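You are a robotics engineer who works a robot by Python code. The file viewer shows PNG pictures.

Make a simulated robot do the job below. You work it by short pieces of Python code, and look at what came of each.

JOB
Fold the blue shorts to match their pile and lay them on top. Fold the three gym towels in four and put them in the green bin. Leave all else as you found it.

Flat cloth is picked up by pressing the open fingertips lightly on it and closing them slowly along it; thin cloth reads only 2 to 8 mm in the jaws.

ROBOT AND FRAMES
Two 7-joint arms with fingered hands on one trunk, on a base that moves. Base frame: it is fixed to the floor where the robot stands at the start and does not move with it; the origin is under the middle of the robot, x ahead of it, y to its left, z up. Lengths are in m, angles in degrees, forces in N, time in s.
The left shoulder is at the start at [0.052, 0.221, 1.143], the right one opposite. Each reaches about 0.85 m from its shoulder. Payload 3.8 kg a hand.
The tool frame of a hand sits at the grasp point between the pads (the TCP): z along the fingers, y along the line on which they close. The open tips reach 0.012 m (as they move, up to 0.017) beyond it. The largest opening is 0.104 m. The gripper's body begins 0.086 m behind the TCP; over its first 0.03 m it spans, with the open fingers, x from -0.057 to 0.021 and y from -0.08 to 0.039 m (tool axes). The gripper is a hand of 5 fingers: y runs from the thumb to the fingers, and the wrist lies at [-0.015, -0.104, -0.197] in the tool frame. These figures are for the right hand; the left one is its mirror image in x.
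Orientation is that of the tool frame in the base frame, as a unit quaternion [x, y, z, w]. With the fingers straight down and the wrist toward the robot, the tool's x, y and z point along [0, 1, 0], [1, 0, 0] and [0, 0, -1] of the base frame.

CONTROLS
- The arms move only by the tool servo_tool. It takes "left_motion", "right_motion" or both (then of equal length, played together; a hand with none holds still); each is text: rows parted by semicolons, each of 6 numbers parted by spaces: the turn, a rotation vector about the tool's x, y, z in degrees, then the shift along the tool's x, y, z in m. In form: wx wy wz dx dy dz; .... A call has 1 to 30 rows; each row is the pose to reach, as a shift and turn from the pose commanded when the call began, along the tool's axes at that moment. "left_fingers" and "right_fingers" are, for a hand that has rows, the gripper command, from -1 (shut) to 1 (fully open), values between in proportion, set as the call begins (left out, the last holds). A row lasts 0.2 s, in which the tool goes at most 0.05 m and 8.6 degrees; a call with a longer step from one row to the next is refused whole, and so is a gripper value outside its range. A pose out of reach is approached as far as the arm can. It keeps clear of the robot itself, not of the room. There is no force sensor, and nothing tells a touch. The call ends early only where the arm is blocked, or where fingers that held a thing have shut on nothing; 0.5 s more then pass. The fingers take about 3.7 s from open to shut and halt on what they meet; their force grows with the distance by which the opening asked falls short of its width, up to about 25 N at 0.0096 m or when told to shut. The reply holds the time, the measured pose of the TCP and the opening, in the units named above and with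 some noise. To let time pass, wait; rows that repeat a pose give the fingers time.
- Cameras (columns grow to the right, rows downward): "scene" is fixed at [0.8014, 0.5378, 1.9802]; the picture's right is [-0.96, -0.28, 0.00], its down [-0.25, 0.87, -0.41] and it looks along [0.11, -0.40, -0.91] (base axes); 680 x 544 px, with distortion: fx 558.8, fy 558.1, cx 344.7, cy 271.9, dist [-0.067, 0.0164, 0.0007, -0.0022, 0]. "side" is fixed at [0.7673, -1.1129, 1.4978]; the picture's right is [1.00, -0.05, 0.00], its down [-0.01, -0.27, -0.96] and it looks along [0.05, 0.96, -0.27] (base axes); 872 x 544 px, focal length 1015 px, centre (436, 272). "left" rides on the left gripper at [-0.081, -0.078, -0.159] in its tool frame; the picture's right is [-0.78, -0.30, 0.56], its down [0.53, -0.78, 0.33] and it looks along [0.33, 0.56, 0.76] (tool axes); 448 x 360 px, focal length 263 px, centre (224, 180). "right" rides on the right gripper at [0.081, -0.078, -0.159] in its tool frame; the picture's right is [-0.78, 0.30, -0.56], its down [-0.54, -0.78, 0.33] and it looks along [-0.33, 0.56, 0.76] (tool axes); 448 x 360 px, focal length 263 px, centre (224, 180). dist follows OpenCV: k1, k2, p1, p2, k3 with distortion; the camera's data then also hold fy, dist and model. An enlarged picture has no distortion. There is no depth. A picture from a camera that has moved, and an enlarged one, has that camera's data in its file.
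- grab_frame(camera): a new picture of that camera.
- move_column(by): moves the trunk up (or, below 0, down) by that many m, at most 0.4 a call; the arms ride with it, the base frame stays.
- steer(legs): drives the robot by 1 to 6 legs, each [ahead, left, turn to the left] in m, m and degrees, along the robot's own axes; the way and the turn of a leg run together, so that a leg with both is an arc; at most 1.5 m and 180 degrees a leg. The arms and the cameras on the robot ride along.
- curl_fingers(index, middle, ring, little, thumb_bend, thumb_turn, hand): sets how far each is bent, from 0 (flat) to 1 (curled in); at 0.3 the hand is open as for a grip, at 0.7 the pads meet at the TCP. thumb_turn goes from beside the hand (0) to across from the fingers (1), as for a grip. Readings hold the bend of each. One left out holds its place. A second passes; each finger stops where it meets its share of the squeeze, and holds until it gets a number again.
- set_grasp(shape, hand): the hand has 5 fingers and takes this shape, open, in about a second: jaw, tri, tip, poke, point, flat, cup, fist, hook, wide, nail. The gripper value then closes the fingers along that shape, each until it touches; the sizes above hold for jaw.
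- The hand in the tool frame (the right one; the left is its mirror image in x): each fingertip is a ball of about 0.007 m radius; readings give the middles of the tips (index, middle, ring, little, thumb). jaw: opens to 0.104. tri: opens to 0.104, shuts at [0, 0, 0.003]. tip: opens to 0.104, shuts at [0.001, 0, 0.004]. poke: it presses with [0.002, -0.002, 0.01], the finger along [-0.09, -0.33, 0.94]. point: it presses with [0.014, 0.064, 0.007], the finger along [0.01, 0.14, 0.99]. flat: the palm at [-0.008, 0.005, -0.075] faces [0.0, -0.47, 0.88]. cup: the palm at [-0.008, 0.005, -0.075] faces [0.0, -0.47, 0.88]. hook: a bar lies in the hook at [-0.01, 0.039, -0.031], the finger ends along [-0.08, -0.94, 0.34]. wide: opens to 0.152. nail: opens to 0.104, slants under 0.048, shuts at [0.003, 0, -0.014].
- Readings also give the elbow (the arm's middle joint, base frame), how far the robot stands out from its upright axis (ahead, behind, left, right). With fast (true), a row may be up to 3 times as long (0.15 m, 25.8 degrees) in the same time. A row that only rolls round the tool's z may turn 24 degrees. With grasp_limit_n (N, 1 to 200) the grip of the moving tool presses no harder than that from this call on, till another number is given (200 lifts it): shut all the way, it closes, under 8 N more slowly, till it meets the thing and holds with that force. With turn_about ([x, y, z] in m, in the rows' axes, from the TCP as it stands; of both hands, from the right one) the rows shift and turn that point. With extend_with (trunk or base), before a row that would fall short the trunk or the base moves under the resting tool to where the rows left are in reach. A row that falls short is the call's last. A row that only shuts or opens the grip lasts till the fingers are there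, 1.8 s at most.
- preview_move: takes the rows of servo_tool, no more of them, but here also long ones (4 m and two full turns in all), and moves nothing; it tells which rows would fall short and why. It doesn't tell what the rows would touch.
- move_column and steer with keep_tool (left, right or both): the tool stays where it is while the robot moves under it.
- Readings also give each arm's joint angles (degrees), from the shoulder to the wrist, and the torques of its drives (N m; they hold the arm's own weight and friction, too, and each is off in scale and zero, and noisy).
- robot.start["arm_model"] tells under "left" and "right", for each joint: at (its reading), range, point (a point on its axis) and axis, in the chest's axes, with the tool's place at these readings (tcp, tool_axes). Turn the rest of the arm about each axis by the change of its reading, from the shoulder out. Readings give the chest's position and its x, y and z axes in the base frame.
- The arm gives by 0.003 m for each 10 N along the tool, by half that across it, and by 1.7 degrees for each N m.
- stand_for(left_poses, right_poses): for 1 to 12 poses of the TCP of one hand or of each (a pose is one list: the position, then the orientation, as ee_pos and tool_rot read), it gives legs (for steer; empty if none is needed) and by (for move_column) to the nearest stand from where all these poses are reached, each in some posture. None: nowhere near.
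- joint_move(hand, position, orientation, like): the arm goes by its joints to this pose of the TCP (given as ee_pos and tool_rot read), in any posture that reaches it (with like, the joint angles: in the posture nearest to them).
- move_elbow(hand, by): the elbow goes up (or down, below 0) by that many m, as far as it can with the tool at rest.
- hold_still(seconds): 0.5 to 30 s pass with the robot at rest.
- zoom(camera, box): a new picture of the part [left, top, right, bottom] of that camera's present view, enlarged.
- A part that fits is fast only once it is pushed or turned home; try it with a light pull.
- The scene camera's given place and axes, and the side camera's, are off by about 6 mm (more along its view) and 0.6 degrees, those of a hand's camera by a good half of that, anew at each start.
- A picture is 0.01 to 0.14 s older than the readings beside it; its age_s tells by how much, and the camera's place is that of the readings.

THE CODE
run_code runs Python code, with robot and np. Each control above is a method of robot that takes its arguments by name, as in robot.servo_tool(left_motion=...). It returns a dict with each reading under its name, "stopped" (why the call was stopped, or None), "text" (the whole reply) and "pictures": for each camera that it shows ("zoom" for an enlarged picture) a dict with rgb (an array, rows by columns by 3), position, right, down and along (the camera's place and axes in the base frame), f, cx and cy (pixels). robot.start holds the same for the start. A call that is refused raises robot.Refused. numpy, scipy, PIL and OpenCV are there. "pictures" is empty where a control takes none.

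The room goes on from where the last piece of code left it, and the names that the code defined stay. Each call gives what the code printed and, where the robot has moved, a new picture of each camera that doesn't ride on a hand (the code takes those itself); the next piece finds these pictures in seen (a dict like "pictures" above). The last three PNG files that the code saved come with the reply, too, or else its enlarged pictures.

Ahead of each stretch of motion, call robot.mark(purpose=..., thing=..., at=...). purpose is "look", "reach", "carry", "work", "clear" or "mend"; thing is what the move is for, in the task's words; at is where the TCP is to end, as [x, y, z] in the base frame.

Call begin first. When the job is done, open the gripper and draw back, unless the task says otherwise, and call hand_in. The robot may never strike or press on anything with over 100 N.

Request:
begin()

```text
The code runs in /workdir/runs/start0.
time: 0.0
left_ee_pos: [0.482, 0.2609, 1.2504]
left_tool_rot: [0.709, 0.705, 0.003, 0.004]
left_width: 0.1036
left_shape: jaw
left_bend: [0.3, 0.3, 0.3, 0.3, 0.3, 0.97]
left_fingertips: [[-0.006, 0.058, 0.0032], [0.0106, 0.0591, 0.0039], [0.0286, 0.0606, 0.0007], [0.0425, 0.0574, -0.0187], [-0.0003, -0.059, 0.0018]]
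left_joint angles: [132.8, 55.9, -80.7, 97.5, 89.1, -97.6, 40.7]
left_joint torques: [10.15, -4.49, 6.22, -0.5, -0.53, 0.54, -0.02]
left_elbow: [0.204, 0.446, 1.2541]
right_ee_pos: [0.5741, -0.1409, 1.2292]
right_tool_rot: [0.707, 0.708, 0.001, -0.001]
right_width: 0.1036
right_shape: jaw
right_bend: [0.3, 0.3, 0.3, 0.3, 0.3, 0.97]
right_fingertips: [[0.0055, 0.0577, 0.0035], [-0.0102, 0.059, 0.0042], [-0.028, 0.0593, -0.0003], [-0.0425, 0.057, -0.0184], [0.0002, -0.0594, 0.0021]]
right_joint angles: [110.4, 33.6, -59.2, 80.3, -112.4, 101.4, -140.5]
right_joint torques: [12.7, -0.38, 6.67, -0.56, -0.69, -0.76, 0.01]
right_elbow: [0.3, -0.3611, 1.212]
trunk travel left (down, up): [-0.222, 0.235]
robot x, y, heading: [-0.0004, -0.0011, -0.0]
stands out: [0.65, 0.32, 0.54, 0.42]
chest position: [0.0014, 0.0189, 1.151]
chest axes: [[0.9908, -0.0022, -0.1355], [0.0, 0.9999, -0.0165], [0.1355, 0.0163, 0.9906]]
at 0 s; pictures: scene, side
```

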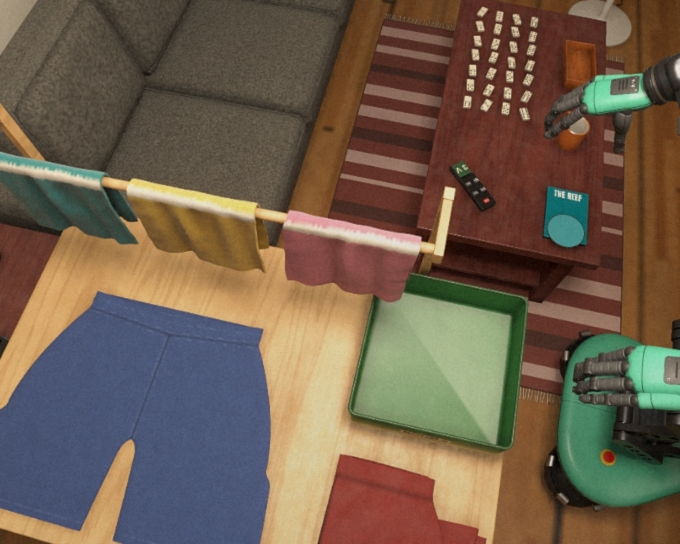

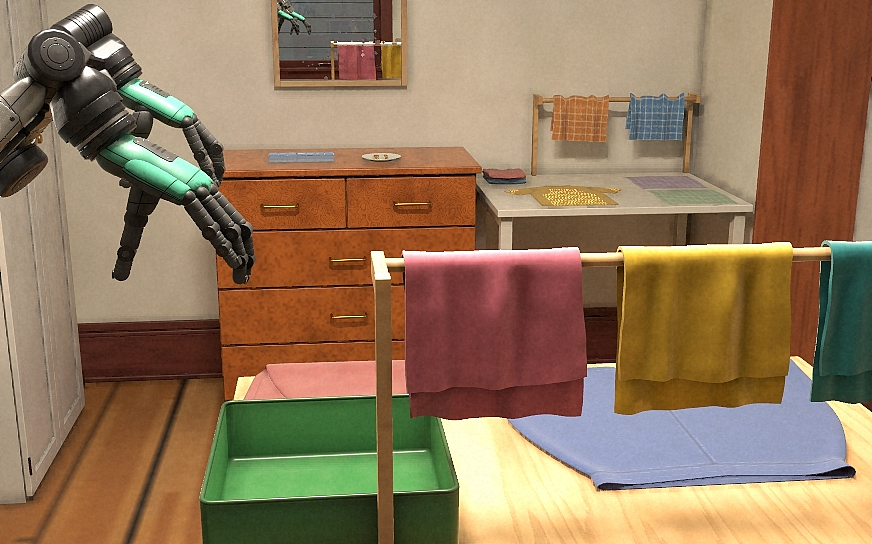

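```python
import numpy as np, cv2
from PIL import Image
print(robot.start.keys())
for k,v in robot.start['pictures'].items():
    print(k,{a:(b if a!='rgb' else b.shape) for a,b in v.items()})
print(robot.start['arm_model'])
def save(p,name,s=1):
    im=p['rgb'] if isinstance(p,dict) else p
    im=Image.fromarray(np.asarray(im).astype(np.uint8))
    if s!=1: im=im.resize((int(im.width*s),int(im.height*s)),Image.LANCZOS)
    im.save(name)
L=robot.grab_frame(camera='left'); R=robot.grab_frame(camera='right')
print(L['text'])
save(L['pictures']['left'],'l.png',2);save(R['pictures']['right'],'r.png',2)
save(robot.start['pictures']['scene'],'s.png',2)
```

```text
dict_keys(['stopped', 'text', 'time', 'left_ee_pos', 'left_tool_rot', 'left_width', 'left_shape', 'left_bend', 'left_fingertips', 'left_joint angles', 'left_joint torques', 'left_elbow', 'right_ee_pos', 'right_tool_rot', 'right_width', 'right_shape', 'right_bend', 'right_fingertips', 'right_joint angles', 'right_joint torques', 'right_elbow', 'trunk travel left (down, up)', 'robot x, y, heading', 'stands out', 'chest position', 'chest axes', 'pictures', 'arm_model'])
scene {'position': array([0.8014, 0.5378, 1.9802]), 'right': array([-0.9608, -0.2771,  0.    ]), 'down': array([-0.2522,  0.8746, -0.4141]), 'along': array([ 0.1147, -0.3979, -0.9102]), 'f': 558.8, 'cx': 344.7, 'cy': 271.9, 'fy': 558.1, 'dist': array([-0.067 ,  0.0164,  0.0007, -0.0022,  0.    ]), 'model': 'radial', 'age_s': 0.023, 'rgb': (544, 680, 3)}
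right {'position': array([ 0.4952, -0.0599,  1.3886]), 'right': array([ 0.298 , -0.7771,  0.5543]), 'down': array([-0.7766, -0.535 , -0.3326]), 'along': array([ 0.5551, -0.3314, -0.763 ]), 'f': 263.3, 'cx': 224.0, 'cy': 180.0, 'age_s': 0.016, 'rgb': (360, 448, 3)}
left {'position': array([0.4021, 0.1805, 1.408 ]), 'right': array([-0.2948, -0.7755, -0.5583]), 'down': array([-0.7706,  0.5384, -0.341 ]), 'along': array([ 0.565 ,  0.3297, -0.7564]), 'f': 263.3, 'cx': 224.0, 'cy': 180.0, 'age_s': 0.037, 'rgb': (360, 448, 3)}
side {'position': array([ 0.7673, -1.1129,  1.4978]), 'right': array([ 0.9986, -0.0531,  0.    ]), 'down': array([-0.0143, -0.2694, -0.9629]), 'along': array([ 0.0512,  0.9616, -0.2698]), 'f': 1015.1, 'cx': 436.0, 'cy': 272.0, 'age_s': 0.028, 'rgb': (544, 872, 3)}
{'left': {'at': [132.77, 55.86, -80.67, 97.54, 89.07, -97.65, 40.72], 'range': [[-66.0, 170.0], [-23.0, 147.0], [-147.0, 147.0], [2.0, 144.0], [-164.0, 164.0], [-115.0, 115.0], [-172.0, 172.0]], 'point': [[0.0504, 0.1332, 0.0016], [0.0503, 0.2022, 0.0027], [0.0865, 0.2743, 0.037], [0.1858, 0.4257, 0.1364], [0.2459, 0.3777, 0.2136], [0.3436, 0.229, 0.3481], [0.3824, 0.2302, 0.3091]], 'axis': [[0.0022, -0.9999, -0.0163], [-0.6722, -0.0136, 0.7402], [-0.4137, -0.8223, -0.3908], [0.7628, -0.0788, -0.6418], [-0.4384, 0.6666, -0.6029], [-0.4629, -0.7424, -0.4842], [-0.7052, -0.0225, 0.7086]], 'slides': [False, False, False, False, False, False, False], 'tcp': [0.474, 0.2198, 0.1666], 'tool_axes': [[0.0005, 0.9995, 0.0322], [0.9906, -0.0049, 0.1365], [0.1365, 0.0318, -0.9901]]}, 'right': {'at': [110.36, 33.56, -59.21, 80.25, -112.4, 101.39, -140.53], 'range': [[-66.0, 170.0], [-23.0, 147.0], [-147.0, 147.0], [2.0, 144.0], [-164.0, 164.0], [-115.0, 115.0], [-172.0, 172.0]], 'point': [[0.0511, -0.1709, -0.0034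], [0.0513, -0.2399, -0.0045], [0.1201, -0.2886, 0.0195], [0.2886, -0.3812, 0.0947], [0.3522, -0.3378, 0.172], [0.4415, -0.2036, 0.3261], [0.4798, -0.202, 0.2867]], 'axis': [[0.0022, -0.9999, -0.0163], [0.3392, 0.0161, -0.9406], [0.7852, -0.5555, 0.2736], [-0.5566, -0.4394, 0.7051], [0.4005, 0.6017, 0.6911], [-0.4609, 0.7841, -0.4155], [0.6972, 0.0303, -0.7162]], 'slides': [False, False, False, False, False, False, False], 'tcp': [0.5697, -0.1813, 0.1442], 'tool_axes': [[-0.0068, 0.9993, 0.0356], [0.9921, 0.0023, 0.1256], [0.1254, 0.0362, -0.9914]]}}
taken
at 0 s; pictures: l.png, r.png, s.png
```

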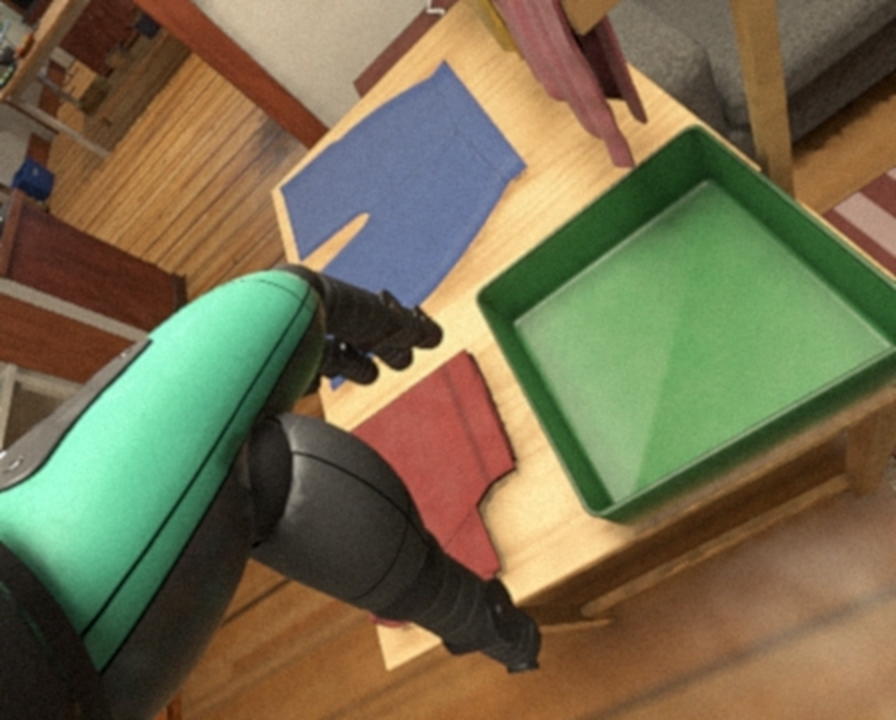

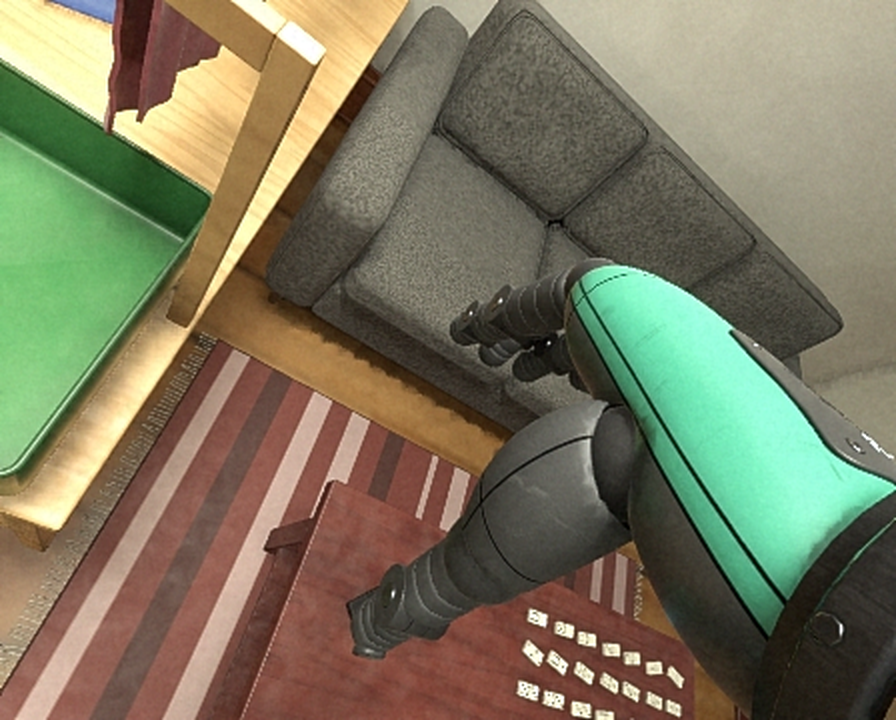

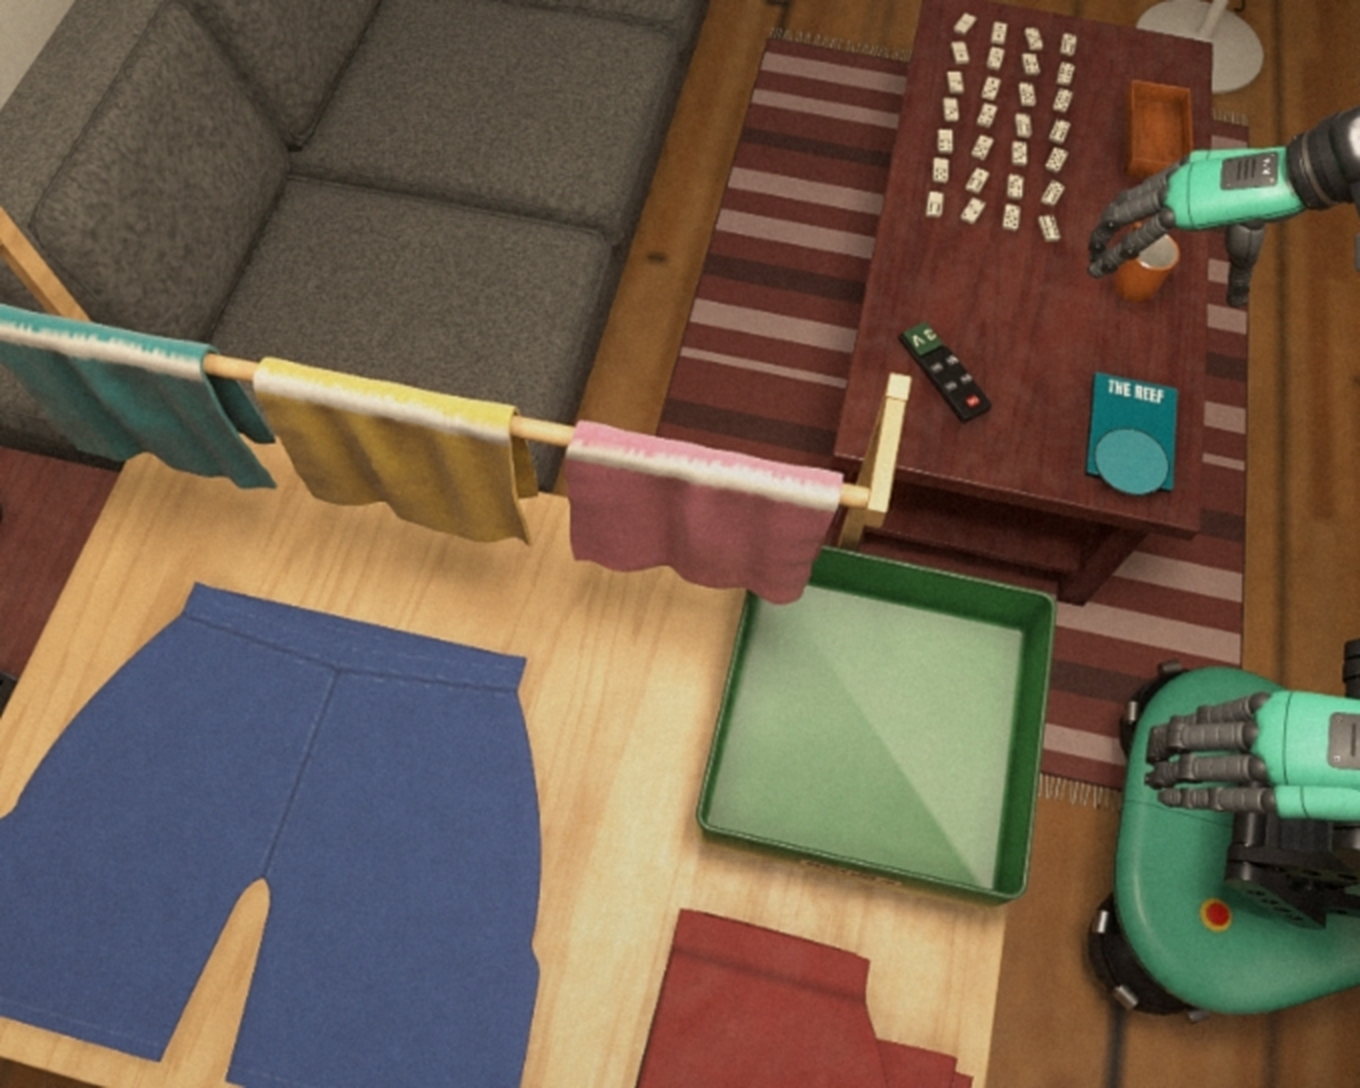

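```python
def ray(p,u,v):
    if 'dist' in p and p.get('dist') is not None and np.any(np.array(p['dist'])!=0):
        K=np.array([[p['f'],0,p['cx']],[0,p.get('fy',p['f']),p['cy']],[0,0,1]])
        x,y=cv2.undistortPoints(np.array([[[u,v]]],float),K,np.array(p['dist'],float))[0,0]
    else:
        x=(u-p['cx'])/p['f'];y=(v-p['cy'])/p.get('fy',p['f'])
    d=np.array(p['right'])*x+np.array(p['down'])*y+np.array(p['along'])
    return np.array(p['position'],float),d/np.linalg.norm(d)
def onz(p,u,v,z):
    o,d=ray(p,u,v); return o+d*(z-o[2])/d[2]
def onplane(p,u,v,ax,val):
    o,d=ray(p,u,v); return o+d*(val-o[ax])/d[ax]
def tri(*obs):
    A=np.zeros((3,3));b=np.zeros(3);rs=[]
    for p,u,v in obs:
        o,d=ray(p,u,v);M=np.eye(3)-np.outer(d,d);A+=M;b+=M@o;rs.append((o,M))
    X=np.linalg.solve(A,b)
    return X.round(4),[round(float(np.linalg.norm(M@(X-o))),4) for o,M in rs]
def proj(p,X):
    X=np.atleast_2d(np.array(X,float))-np.array(p['position'])
    c=np.stack([X@np.array(p['right']),X@np.array(p['down']),X@np.array(p['along'])],1)
    x=c[:,0]/c[:,2];y=c[:,1]/c[:,2]
    if p.get('dist') is not None:
        k1,k2,p1,p2,k3=p['dist'];r2=x*x+y*y;f=1+k1*r2+k2*r2*r2+k3*r2**3
        x,y=x*f+2*p1*x*y+p2*(r2+2*x*x),y*f+p1*(r2+2*y*y)+2*p2*x*y
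    return np.stack([x*p['f']+p['cx'],y*p.get('fy',p['f'])+p['cy']],1)
S0=robot.start['pictures']['scene'];D0=robot.start['pictures']['side'];L0=robot.start['pictures']['left'];R0=robot.start['pictures']['right']
z1=robot.zoom(camera='side',box=[180,320,500,520])['pictures']['zoom']
z2=robot.zoom(camera='scene',box=[300,384,500,544])['pictures']['zoom']
z3=robot.zoom(camera='left',box=[150,150,320,340])['pictures']['zoom']
for z in (z1,z2,z3): print({a:(b if a!='rgb' else b.shape) for a,b in z.items()})
save(z1,'z1.png');save(z2,'z2.png');save(z3,'z3.png')
print('waist near',tri((S0,263,329),(D0,597,490),(L0,263,83)))
print('waist far',tri((S0,98,292),(D0,856,476),(L0,222,31)))
print('post top',tri((S0,449,193),(D0,381,277),(R0,151,22)))
print('bin corner',tri((S0,350,412),(D0,437,395),(L0,240,149)))
```

```text
{'position': array([ 0.7673, -1.1129,  1.4978]), 'right': array([ 0.9986, -0.0531,  0.    ]), 'down': array([-0.0143, -0.2694, -0.9629]), 'along': array([ 0.0512,  0.9616, -0.2698]), 'f': 2761.1, 'cx': 697.1, 'cy': -130.6, 'age_s': 0.028, 'rgb': (544, 872, 3)}
{'position': array([0.8014, 0.5378, 1.9802]), 'right': array([-0.9608, -0.2771,  0.    ]), 'down': array([-0.2522,  0.8746, -0.4141]), 'along': array([ 0.1147, -0.3979, -0.9102]), 'f': 1839.9, 'cx': 152.3, 'cy': -370.6, 'age_s': 0.023, 'rgb': (545, 680, 3)}
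{'position': array([0.4021, 0.1805, 1.408 ]), 'right': array([-0.2948, -0.7755, -0.5583]), 'down': array([-0.7706,  0.5384, -0.341 ]), 'along': array([ 0.565 ,  0.3297, -0.7564]), 'f': 498.9, 'cx': 203.2, 'cy': 56.8, 'age_s': 0.037, 'rgb': (360, 448, 3)}
waist near (array([1.0794, 0.2006, 0.8016]), [0.0083, 0.0096, 0.0078])
waist far (array([1.4729, 0.2224, 0.8047]), [0.0097, 0.011, 0.0105])
post top (array([ 7.6840e-01, -8.0000e-04,  1.1806e+00]), [0.005, 0.0046, 0.0008])
bin corner (array([0.8459, 0.339 , 0.8897]), [0.005, 0.0037, 0.0069])
at 0 s; pictures: z1.png, z2.png, z3.png
```

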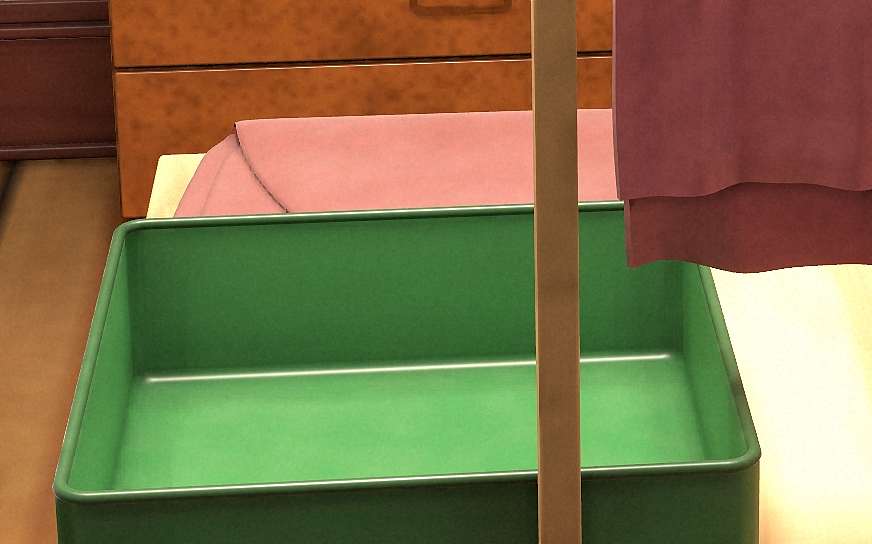

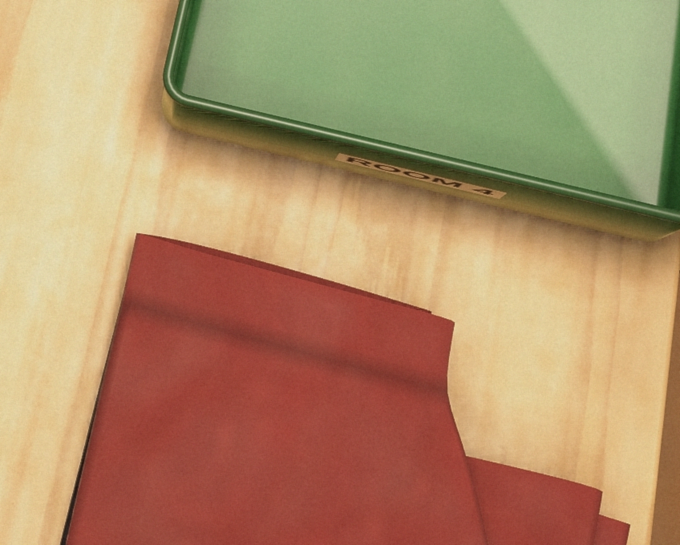

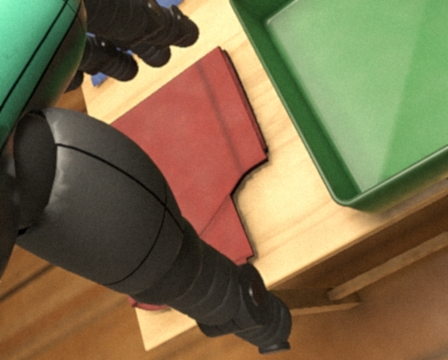

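```python
def topdown(p,z=0.80,xr=(0.45,1.7),yr=(-0.1,0.9),res=0.001,grid=0.1):
    # view with +x to the LEFT and +y DOWN (as seen by someone standing at +y looking to -y)
    xs=np.arange(xr[1],xr[0],-res);ys=np.arange(yr[0],yr[1],res)
    X,Y=np.meshgrid(xs,ys);P=np.stack([X.ravel(),Y.ravel(),np.full(X.size,z)],1)
    uv=proj(p,P).astype(np.float32)
    dep=(P-np.array(p['position']))@np.array(p['along']);uv[dep<0.02]=-100
    im=cv2.remap(np.asarray(p['rgb']).astype(np.uint8),uv[:,0].reshape(X.shape),uv[:,1].reshape(X.shape),cv2.INTER_CUBIC)
    im=np.ascontiguousarray(im)
    if grid:
        ov=im.copy()
        for x in np.arange(np.ceil(xr[0]/grid)*grid,xr[1],grid):
            c=int(round((xr[1]-x)/res));cv2.line(ov,(c,0),(c,im.shape[0]),(255,255,255),1);cv2.putText(im,'%.2f'%x,(c+2,12),0,0.45,(255,255,0),1);cv2.putText(ov,'%.2f'%x,(c+2,12),0,0.45,(255,255,0),1)
        for y in np.arange(np.ceil(yr[0]/grid)*grid,yr[1],grid):
            r=int(round((y-yr[0])/res));cv2.line(ov,(0,r),(im.shape[1],r),(255,255,255),1);cv2.putText(im,'%.2f'%y,(2,r-2),0,0.45,(255,255,0),1);cv2.putText(ov,'%.2f'%y,(2,r-2),0,0.45,(255,255,0),1)
        im=cv2.addWeighted(im,0.65,ov,0.35,0)
    return im
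save(topdown(S0),'t1.png');save(topdown(L0),'t2.png');save(topdown(D0),'t3.png')
```

```text
at 0 s; pictures: t1.png, t2.png, t3.png
```

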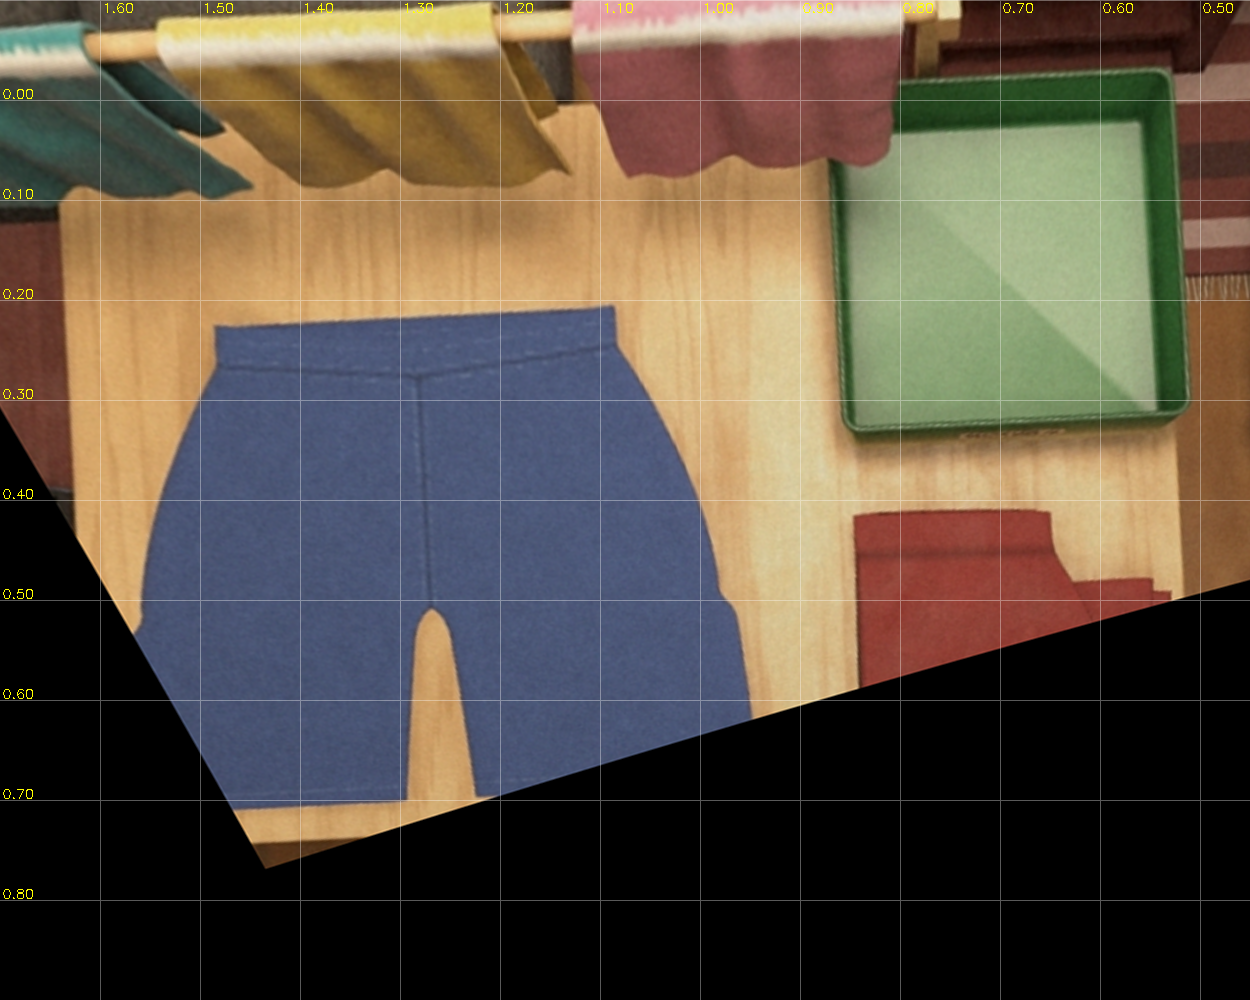

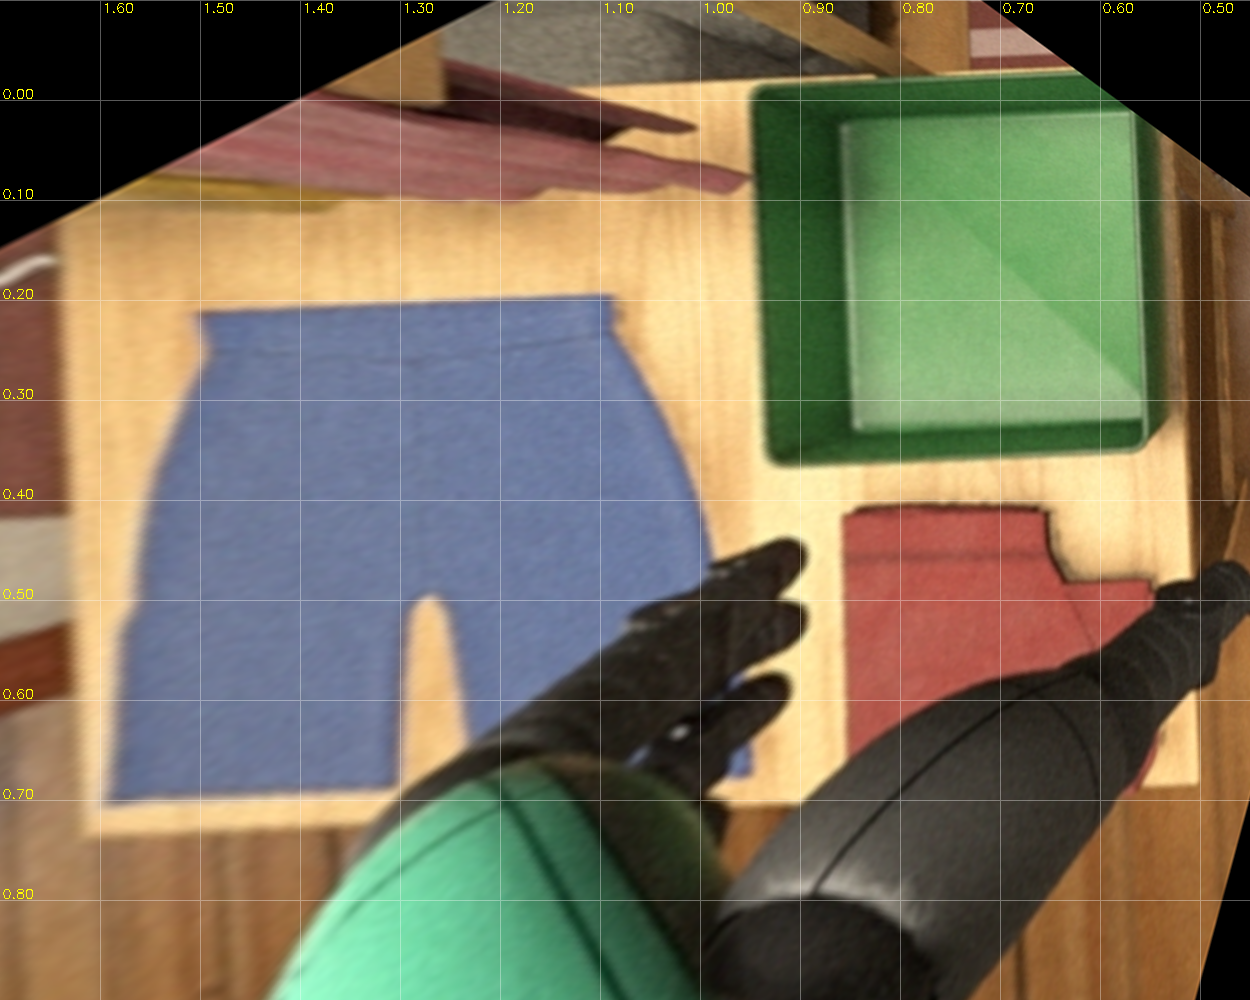

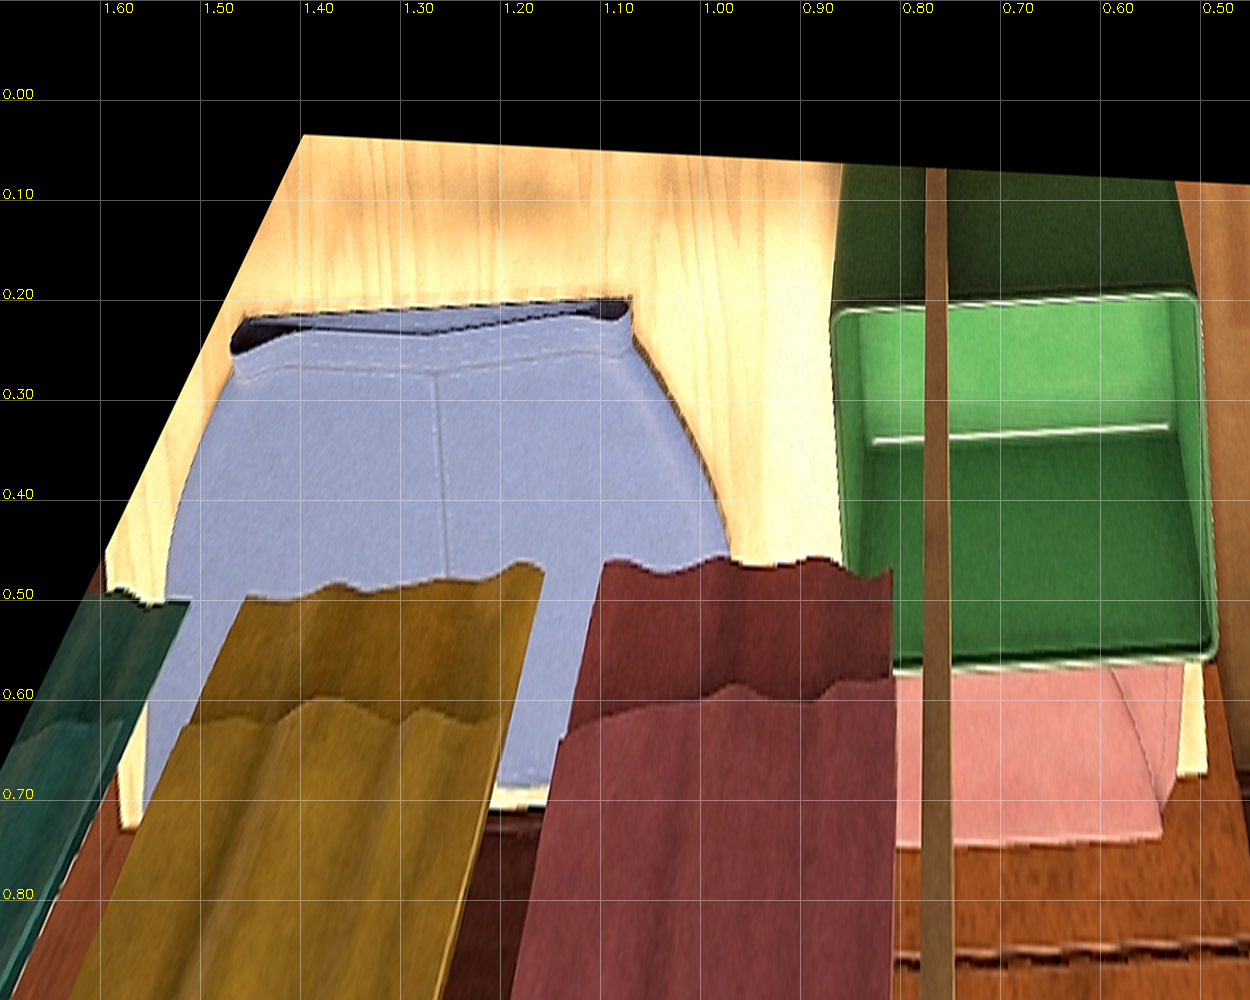

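```python
from scipy.spatial.transform import Rotation as Rot
print('base front',onz(S0,560,420,0.2),onz(S0,558,420,0.1),onz(S0,548,470,0.1),onz(S0,566,350,0.1),onz(S0,590,506,0.15))
print('wardrobe',onz(D0,28,500,0),onz(D0,85,410,0),'dresser',onz(D0,222,400,0),'wall',onz(D0,150,380,0))
print('left cam floor',[onz(L0,u,v,0).round(2) for u,v in [(92,150),(160,70),(20,95),(10,45),(90,12),(85,355),(130,290)]])
z=robot.zoom(camera='side',box=[360,220,620,440])['pictures']['zoom'];save(z,'z1.png');Zs1=z
z=robot.zoom(camera='side',box=[600,220,872,440])['pictures']['zoom'];save(z,'z2.png');Zs2=z
z=robot.zoom(camera='scene',box=[0,90,460,320])['pictures']['zoom'];save(z,'z3.png',2);Zs3=z
def Rdown(head):
    # fingers down, wrist toward robot; head = direction (deg) in which tool y points
    c,s=np.cos(np.radians(head)),np.sin(np.radians(head))
    return np.array([[-s,c,0],[c,s,0],[0,0,-1]]).T
def pose(p,R): return [float(a) for a in p]+[float(a) for a in Rot.from_matrix(R).as_quat()]
for y in (0.5,0.35,0.22,0.1):
    r=robot.stand_for(left_poses=[pose([1.45,y,0.81],Rdown(-90))],right_poses=[pose([1.1,y,0.81],Rdown(-90))])
    print(y,r['text'])
for x in (0.7,0.8,0.9,1.0):
    r=robot.stand_for(left_poses=[pose([x,0.2,0.81],Rdown(0))])
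    print(x,r['text'])
```

```text
base front [0.22677746 0.065884   0.2       ] [0.2010832  0.04117979 0.1       ] [0.21077224 0.20997716 0.1       ] [ 0.20561663 -0.20992545  0.1       ] [0.08307054 0.29074029 0.15      ]
wardrobe [-0.32161045  1.72949866  0.        ] [-0.33927056  2.41322212  0.        ] dresser [ 1.50424754e-01  2.48144257e+00 -2.22044605e-16] wall [-0.1648766   2.70113983  0.        ]
left cam floor [array([2.98, 2.29, 0.  ]), array([3.22, 1.04, 0.  ]), array([7.27, 5.17, 0.  ]), array([13.62,  7.72,  0.  ]), array([7.07, 2.29, 0.  ]), array([0.83, 2.42, 0.  ]), array([1.1 , 1.85, 0.  ])]
0.5 legs: [[0.9, 0.825, 0.0], [0.0, 0.0, -60.0]]
by: -0.1
0.35 legs: [[0.975, 0.825, 0.0], [0.0, 0.0, -60.0]]
by: -0.1
0.22 legs: [[1.05, 0.825, 0.0], [0.0, 0.0, -90.0]]
by: -0.1
0.1 legs: [[1.2, 0.825, 0.0], [0.0, 0.0, -90.0]]
by: -0.1
0.7 legs: [[0.075, 0.0, 0.0]]
by: 0.0
0.8 legs: [[0.075, 0.0, 0.0]]
by: -0.2
0.9 legs: [[0.225, 0.0, 0.0]]
by: -0.1
1.0 legs: [[0.225, 0.0, 0.0], [0.0, 0.0, -15.0]]
by: -0.2
at 0 s; pictures: scene, side, z1.png, z2.png, z3.png
```

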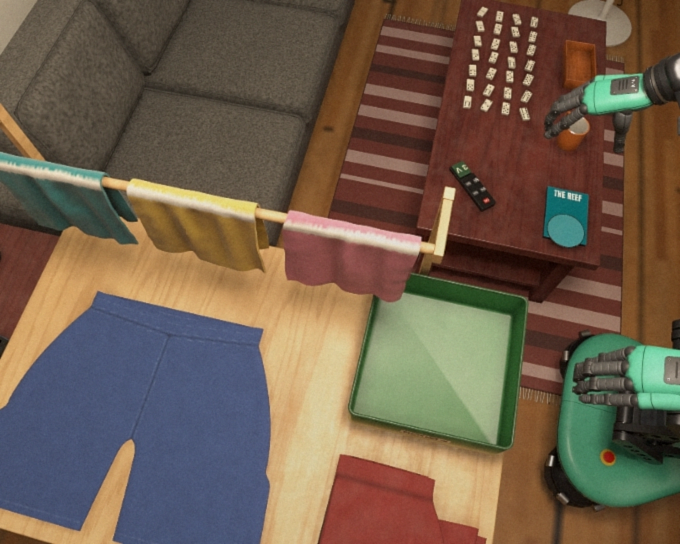

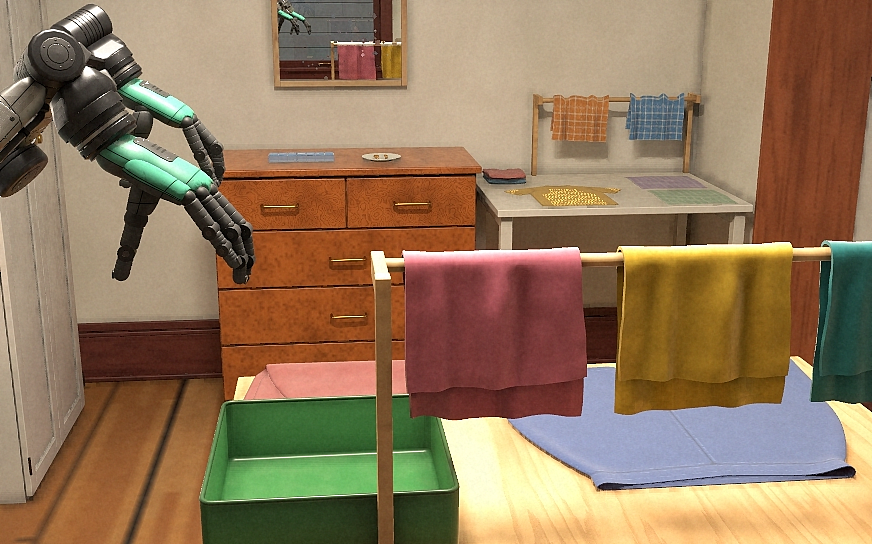

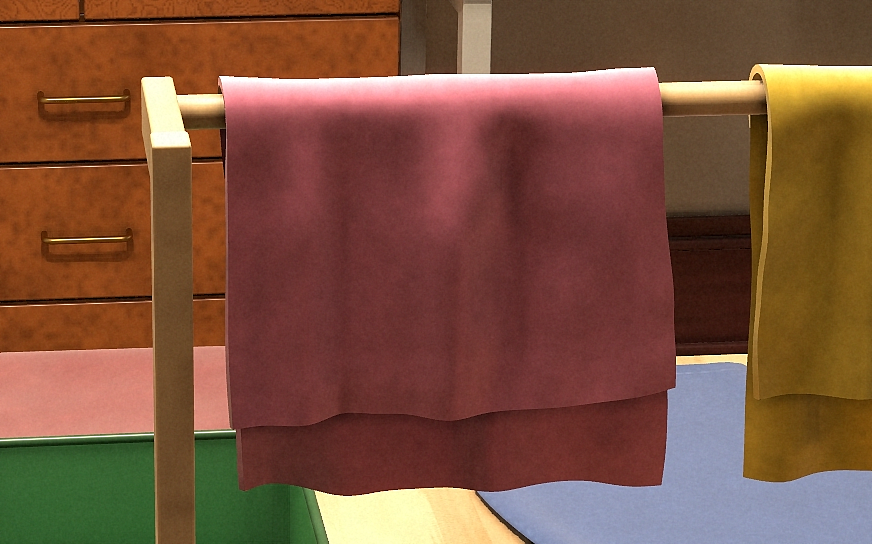

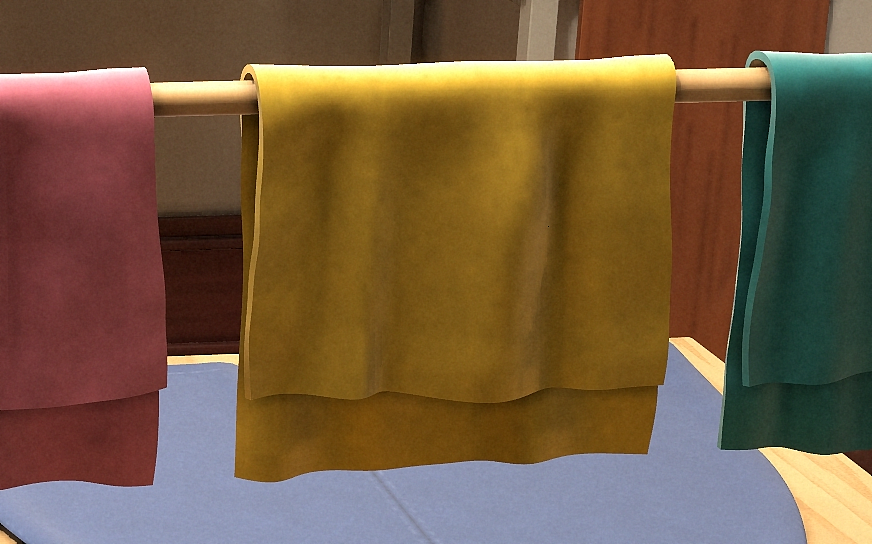

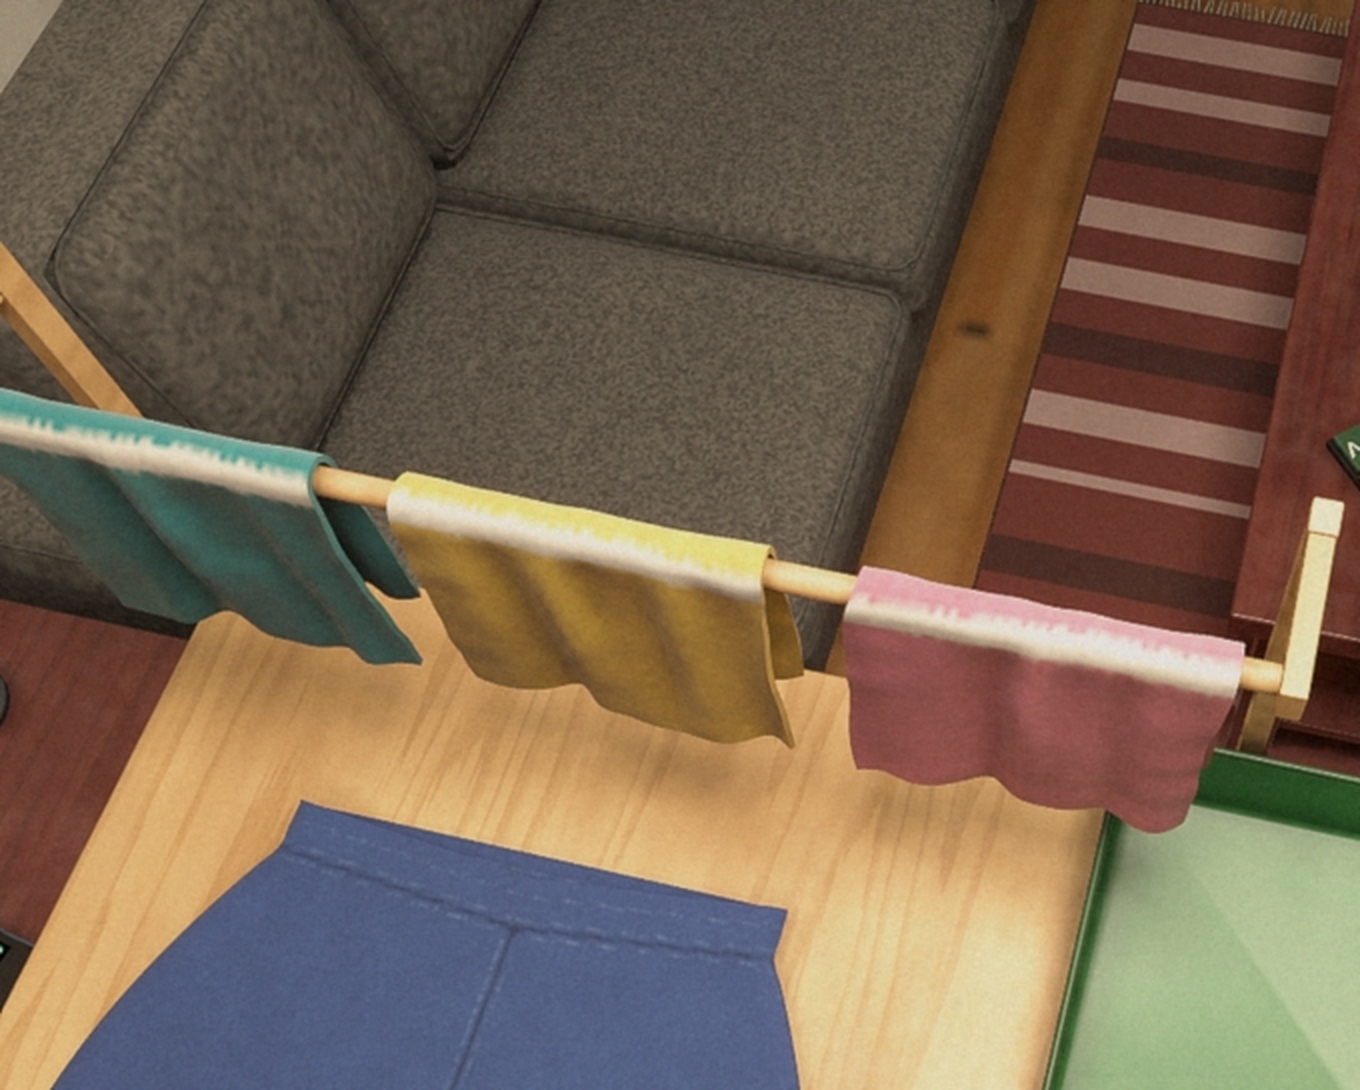

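```python
def S3(u,v): return (Zs3,u/2,v/2)
print('rail at post',tri(S3(1283,678),(Zs1,178,111)))
print('rail between pink/yellow',tri(S3(850,590),(Zs2,152,99)), tri(S3(390,493),(Zs2,676,85)))
print('pink top near',tri(S3(1243,655),(Zs1,220,77)),'far',tri(S3(858,578),(Zs1,655,68)))
print('pink front bot near',tri(S3(1182,826),(Zs1,240,490)),'far',tri(S3(857,769),(Zs1,662,485)))
print('yel front bot near',tri(S3(793,747),(Zs2,236,477)),'far',tri(S3(463,672),(Zs2,648,454)))
print('yel back bot near',tri(S3(803,675),(Zs2,249,399)))
print('teal front bot near',tri(S3(421,662),(Zs2,720,448)),'back',tri(S3(419,596),(Zs2,744,385)))
print('pink front bot near L',tri(S3(1182,826),(Zs1,240,490),(L0,315,83)))
print('pink back bot near L',tri((Zs1,231,429),(L0,322,61),(R0,70,60)))
print('pink front bot near R',tri((Zs1,240,490),(L0,315,83),(R0,53,65)))
```

```text
rail at post (array([0.7718, 0.1016, 1.1671]), [0.0023, 0.0023])
rail between pink/yellow (array([1.0215, 0.1168, 1.1673]), [0.0054, 0.0054]) (array([1.3022, 0.1324, 1.169 ]), [0.007, 0.007])
pink top near (array([0.7949, 0.1029, 1.1841]), [0.0042, 0.0042]) far (array([1.0165, 0.1161, 1.1835]), [0.004, 0.004])
pink front bot near (array([0.8044, 0.1174, 0.9541]), [0.0048, 0.0048]) far (array([1.0336, 0.1356, 0.9445]), [0.0044, 0.0044])
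yel front bot near (array([1.0797, 0.1343, 0.9493]), [0.0057, 0.0057]) far (array([1.3175, 0.1485, 0.9546]), [0.0108, 0.0108])
yel back bot near (array([1.0762, 0.1043, 1.0065]), [0.0047, 0.0047])
teal front bot near (array([1.3539, 0.1485, 0.9556]), [0.0065, 0.0065]) back (array([1.3504, 0.1205, 1.0041]), [0.0066, 0.0066])
pink front bot near L (array([0.8055, 0.1119, 0.9573]), [0.0072, 0.0061, 0.0069])
pink back bot near L (array([0.7952, 0.0844, 1.007 ]), [0.0042, 0.0048, 0.0052])
pink front bot near R (array([0.8008, 0.111 , 0.9624]), [0.0052, 0.0056, 0.0062])
at 0 s; pictures: none, as the robot has not moved
```

```python
kw=dict(z=0.0,xr=(-0.8,2.6),yr=(-0.6,2.6),res=0.004,grid=0.5)
save(topdown(L0,**kw),'t1.png');save(topdown(D0,**kw),'t2.png')
z=robot.zoom(camera='left',box=[180,180,448,360])['pictures']['zoom'];save(z,'z3.png',2)
```

```text
at 0 s; pictures: t1.png, t2.png, z3.png
```

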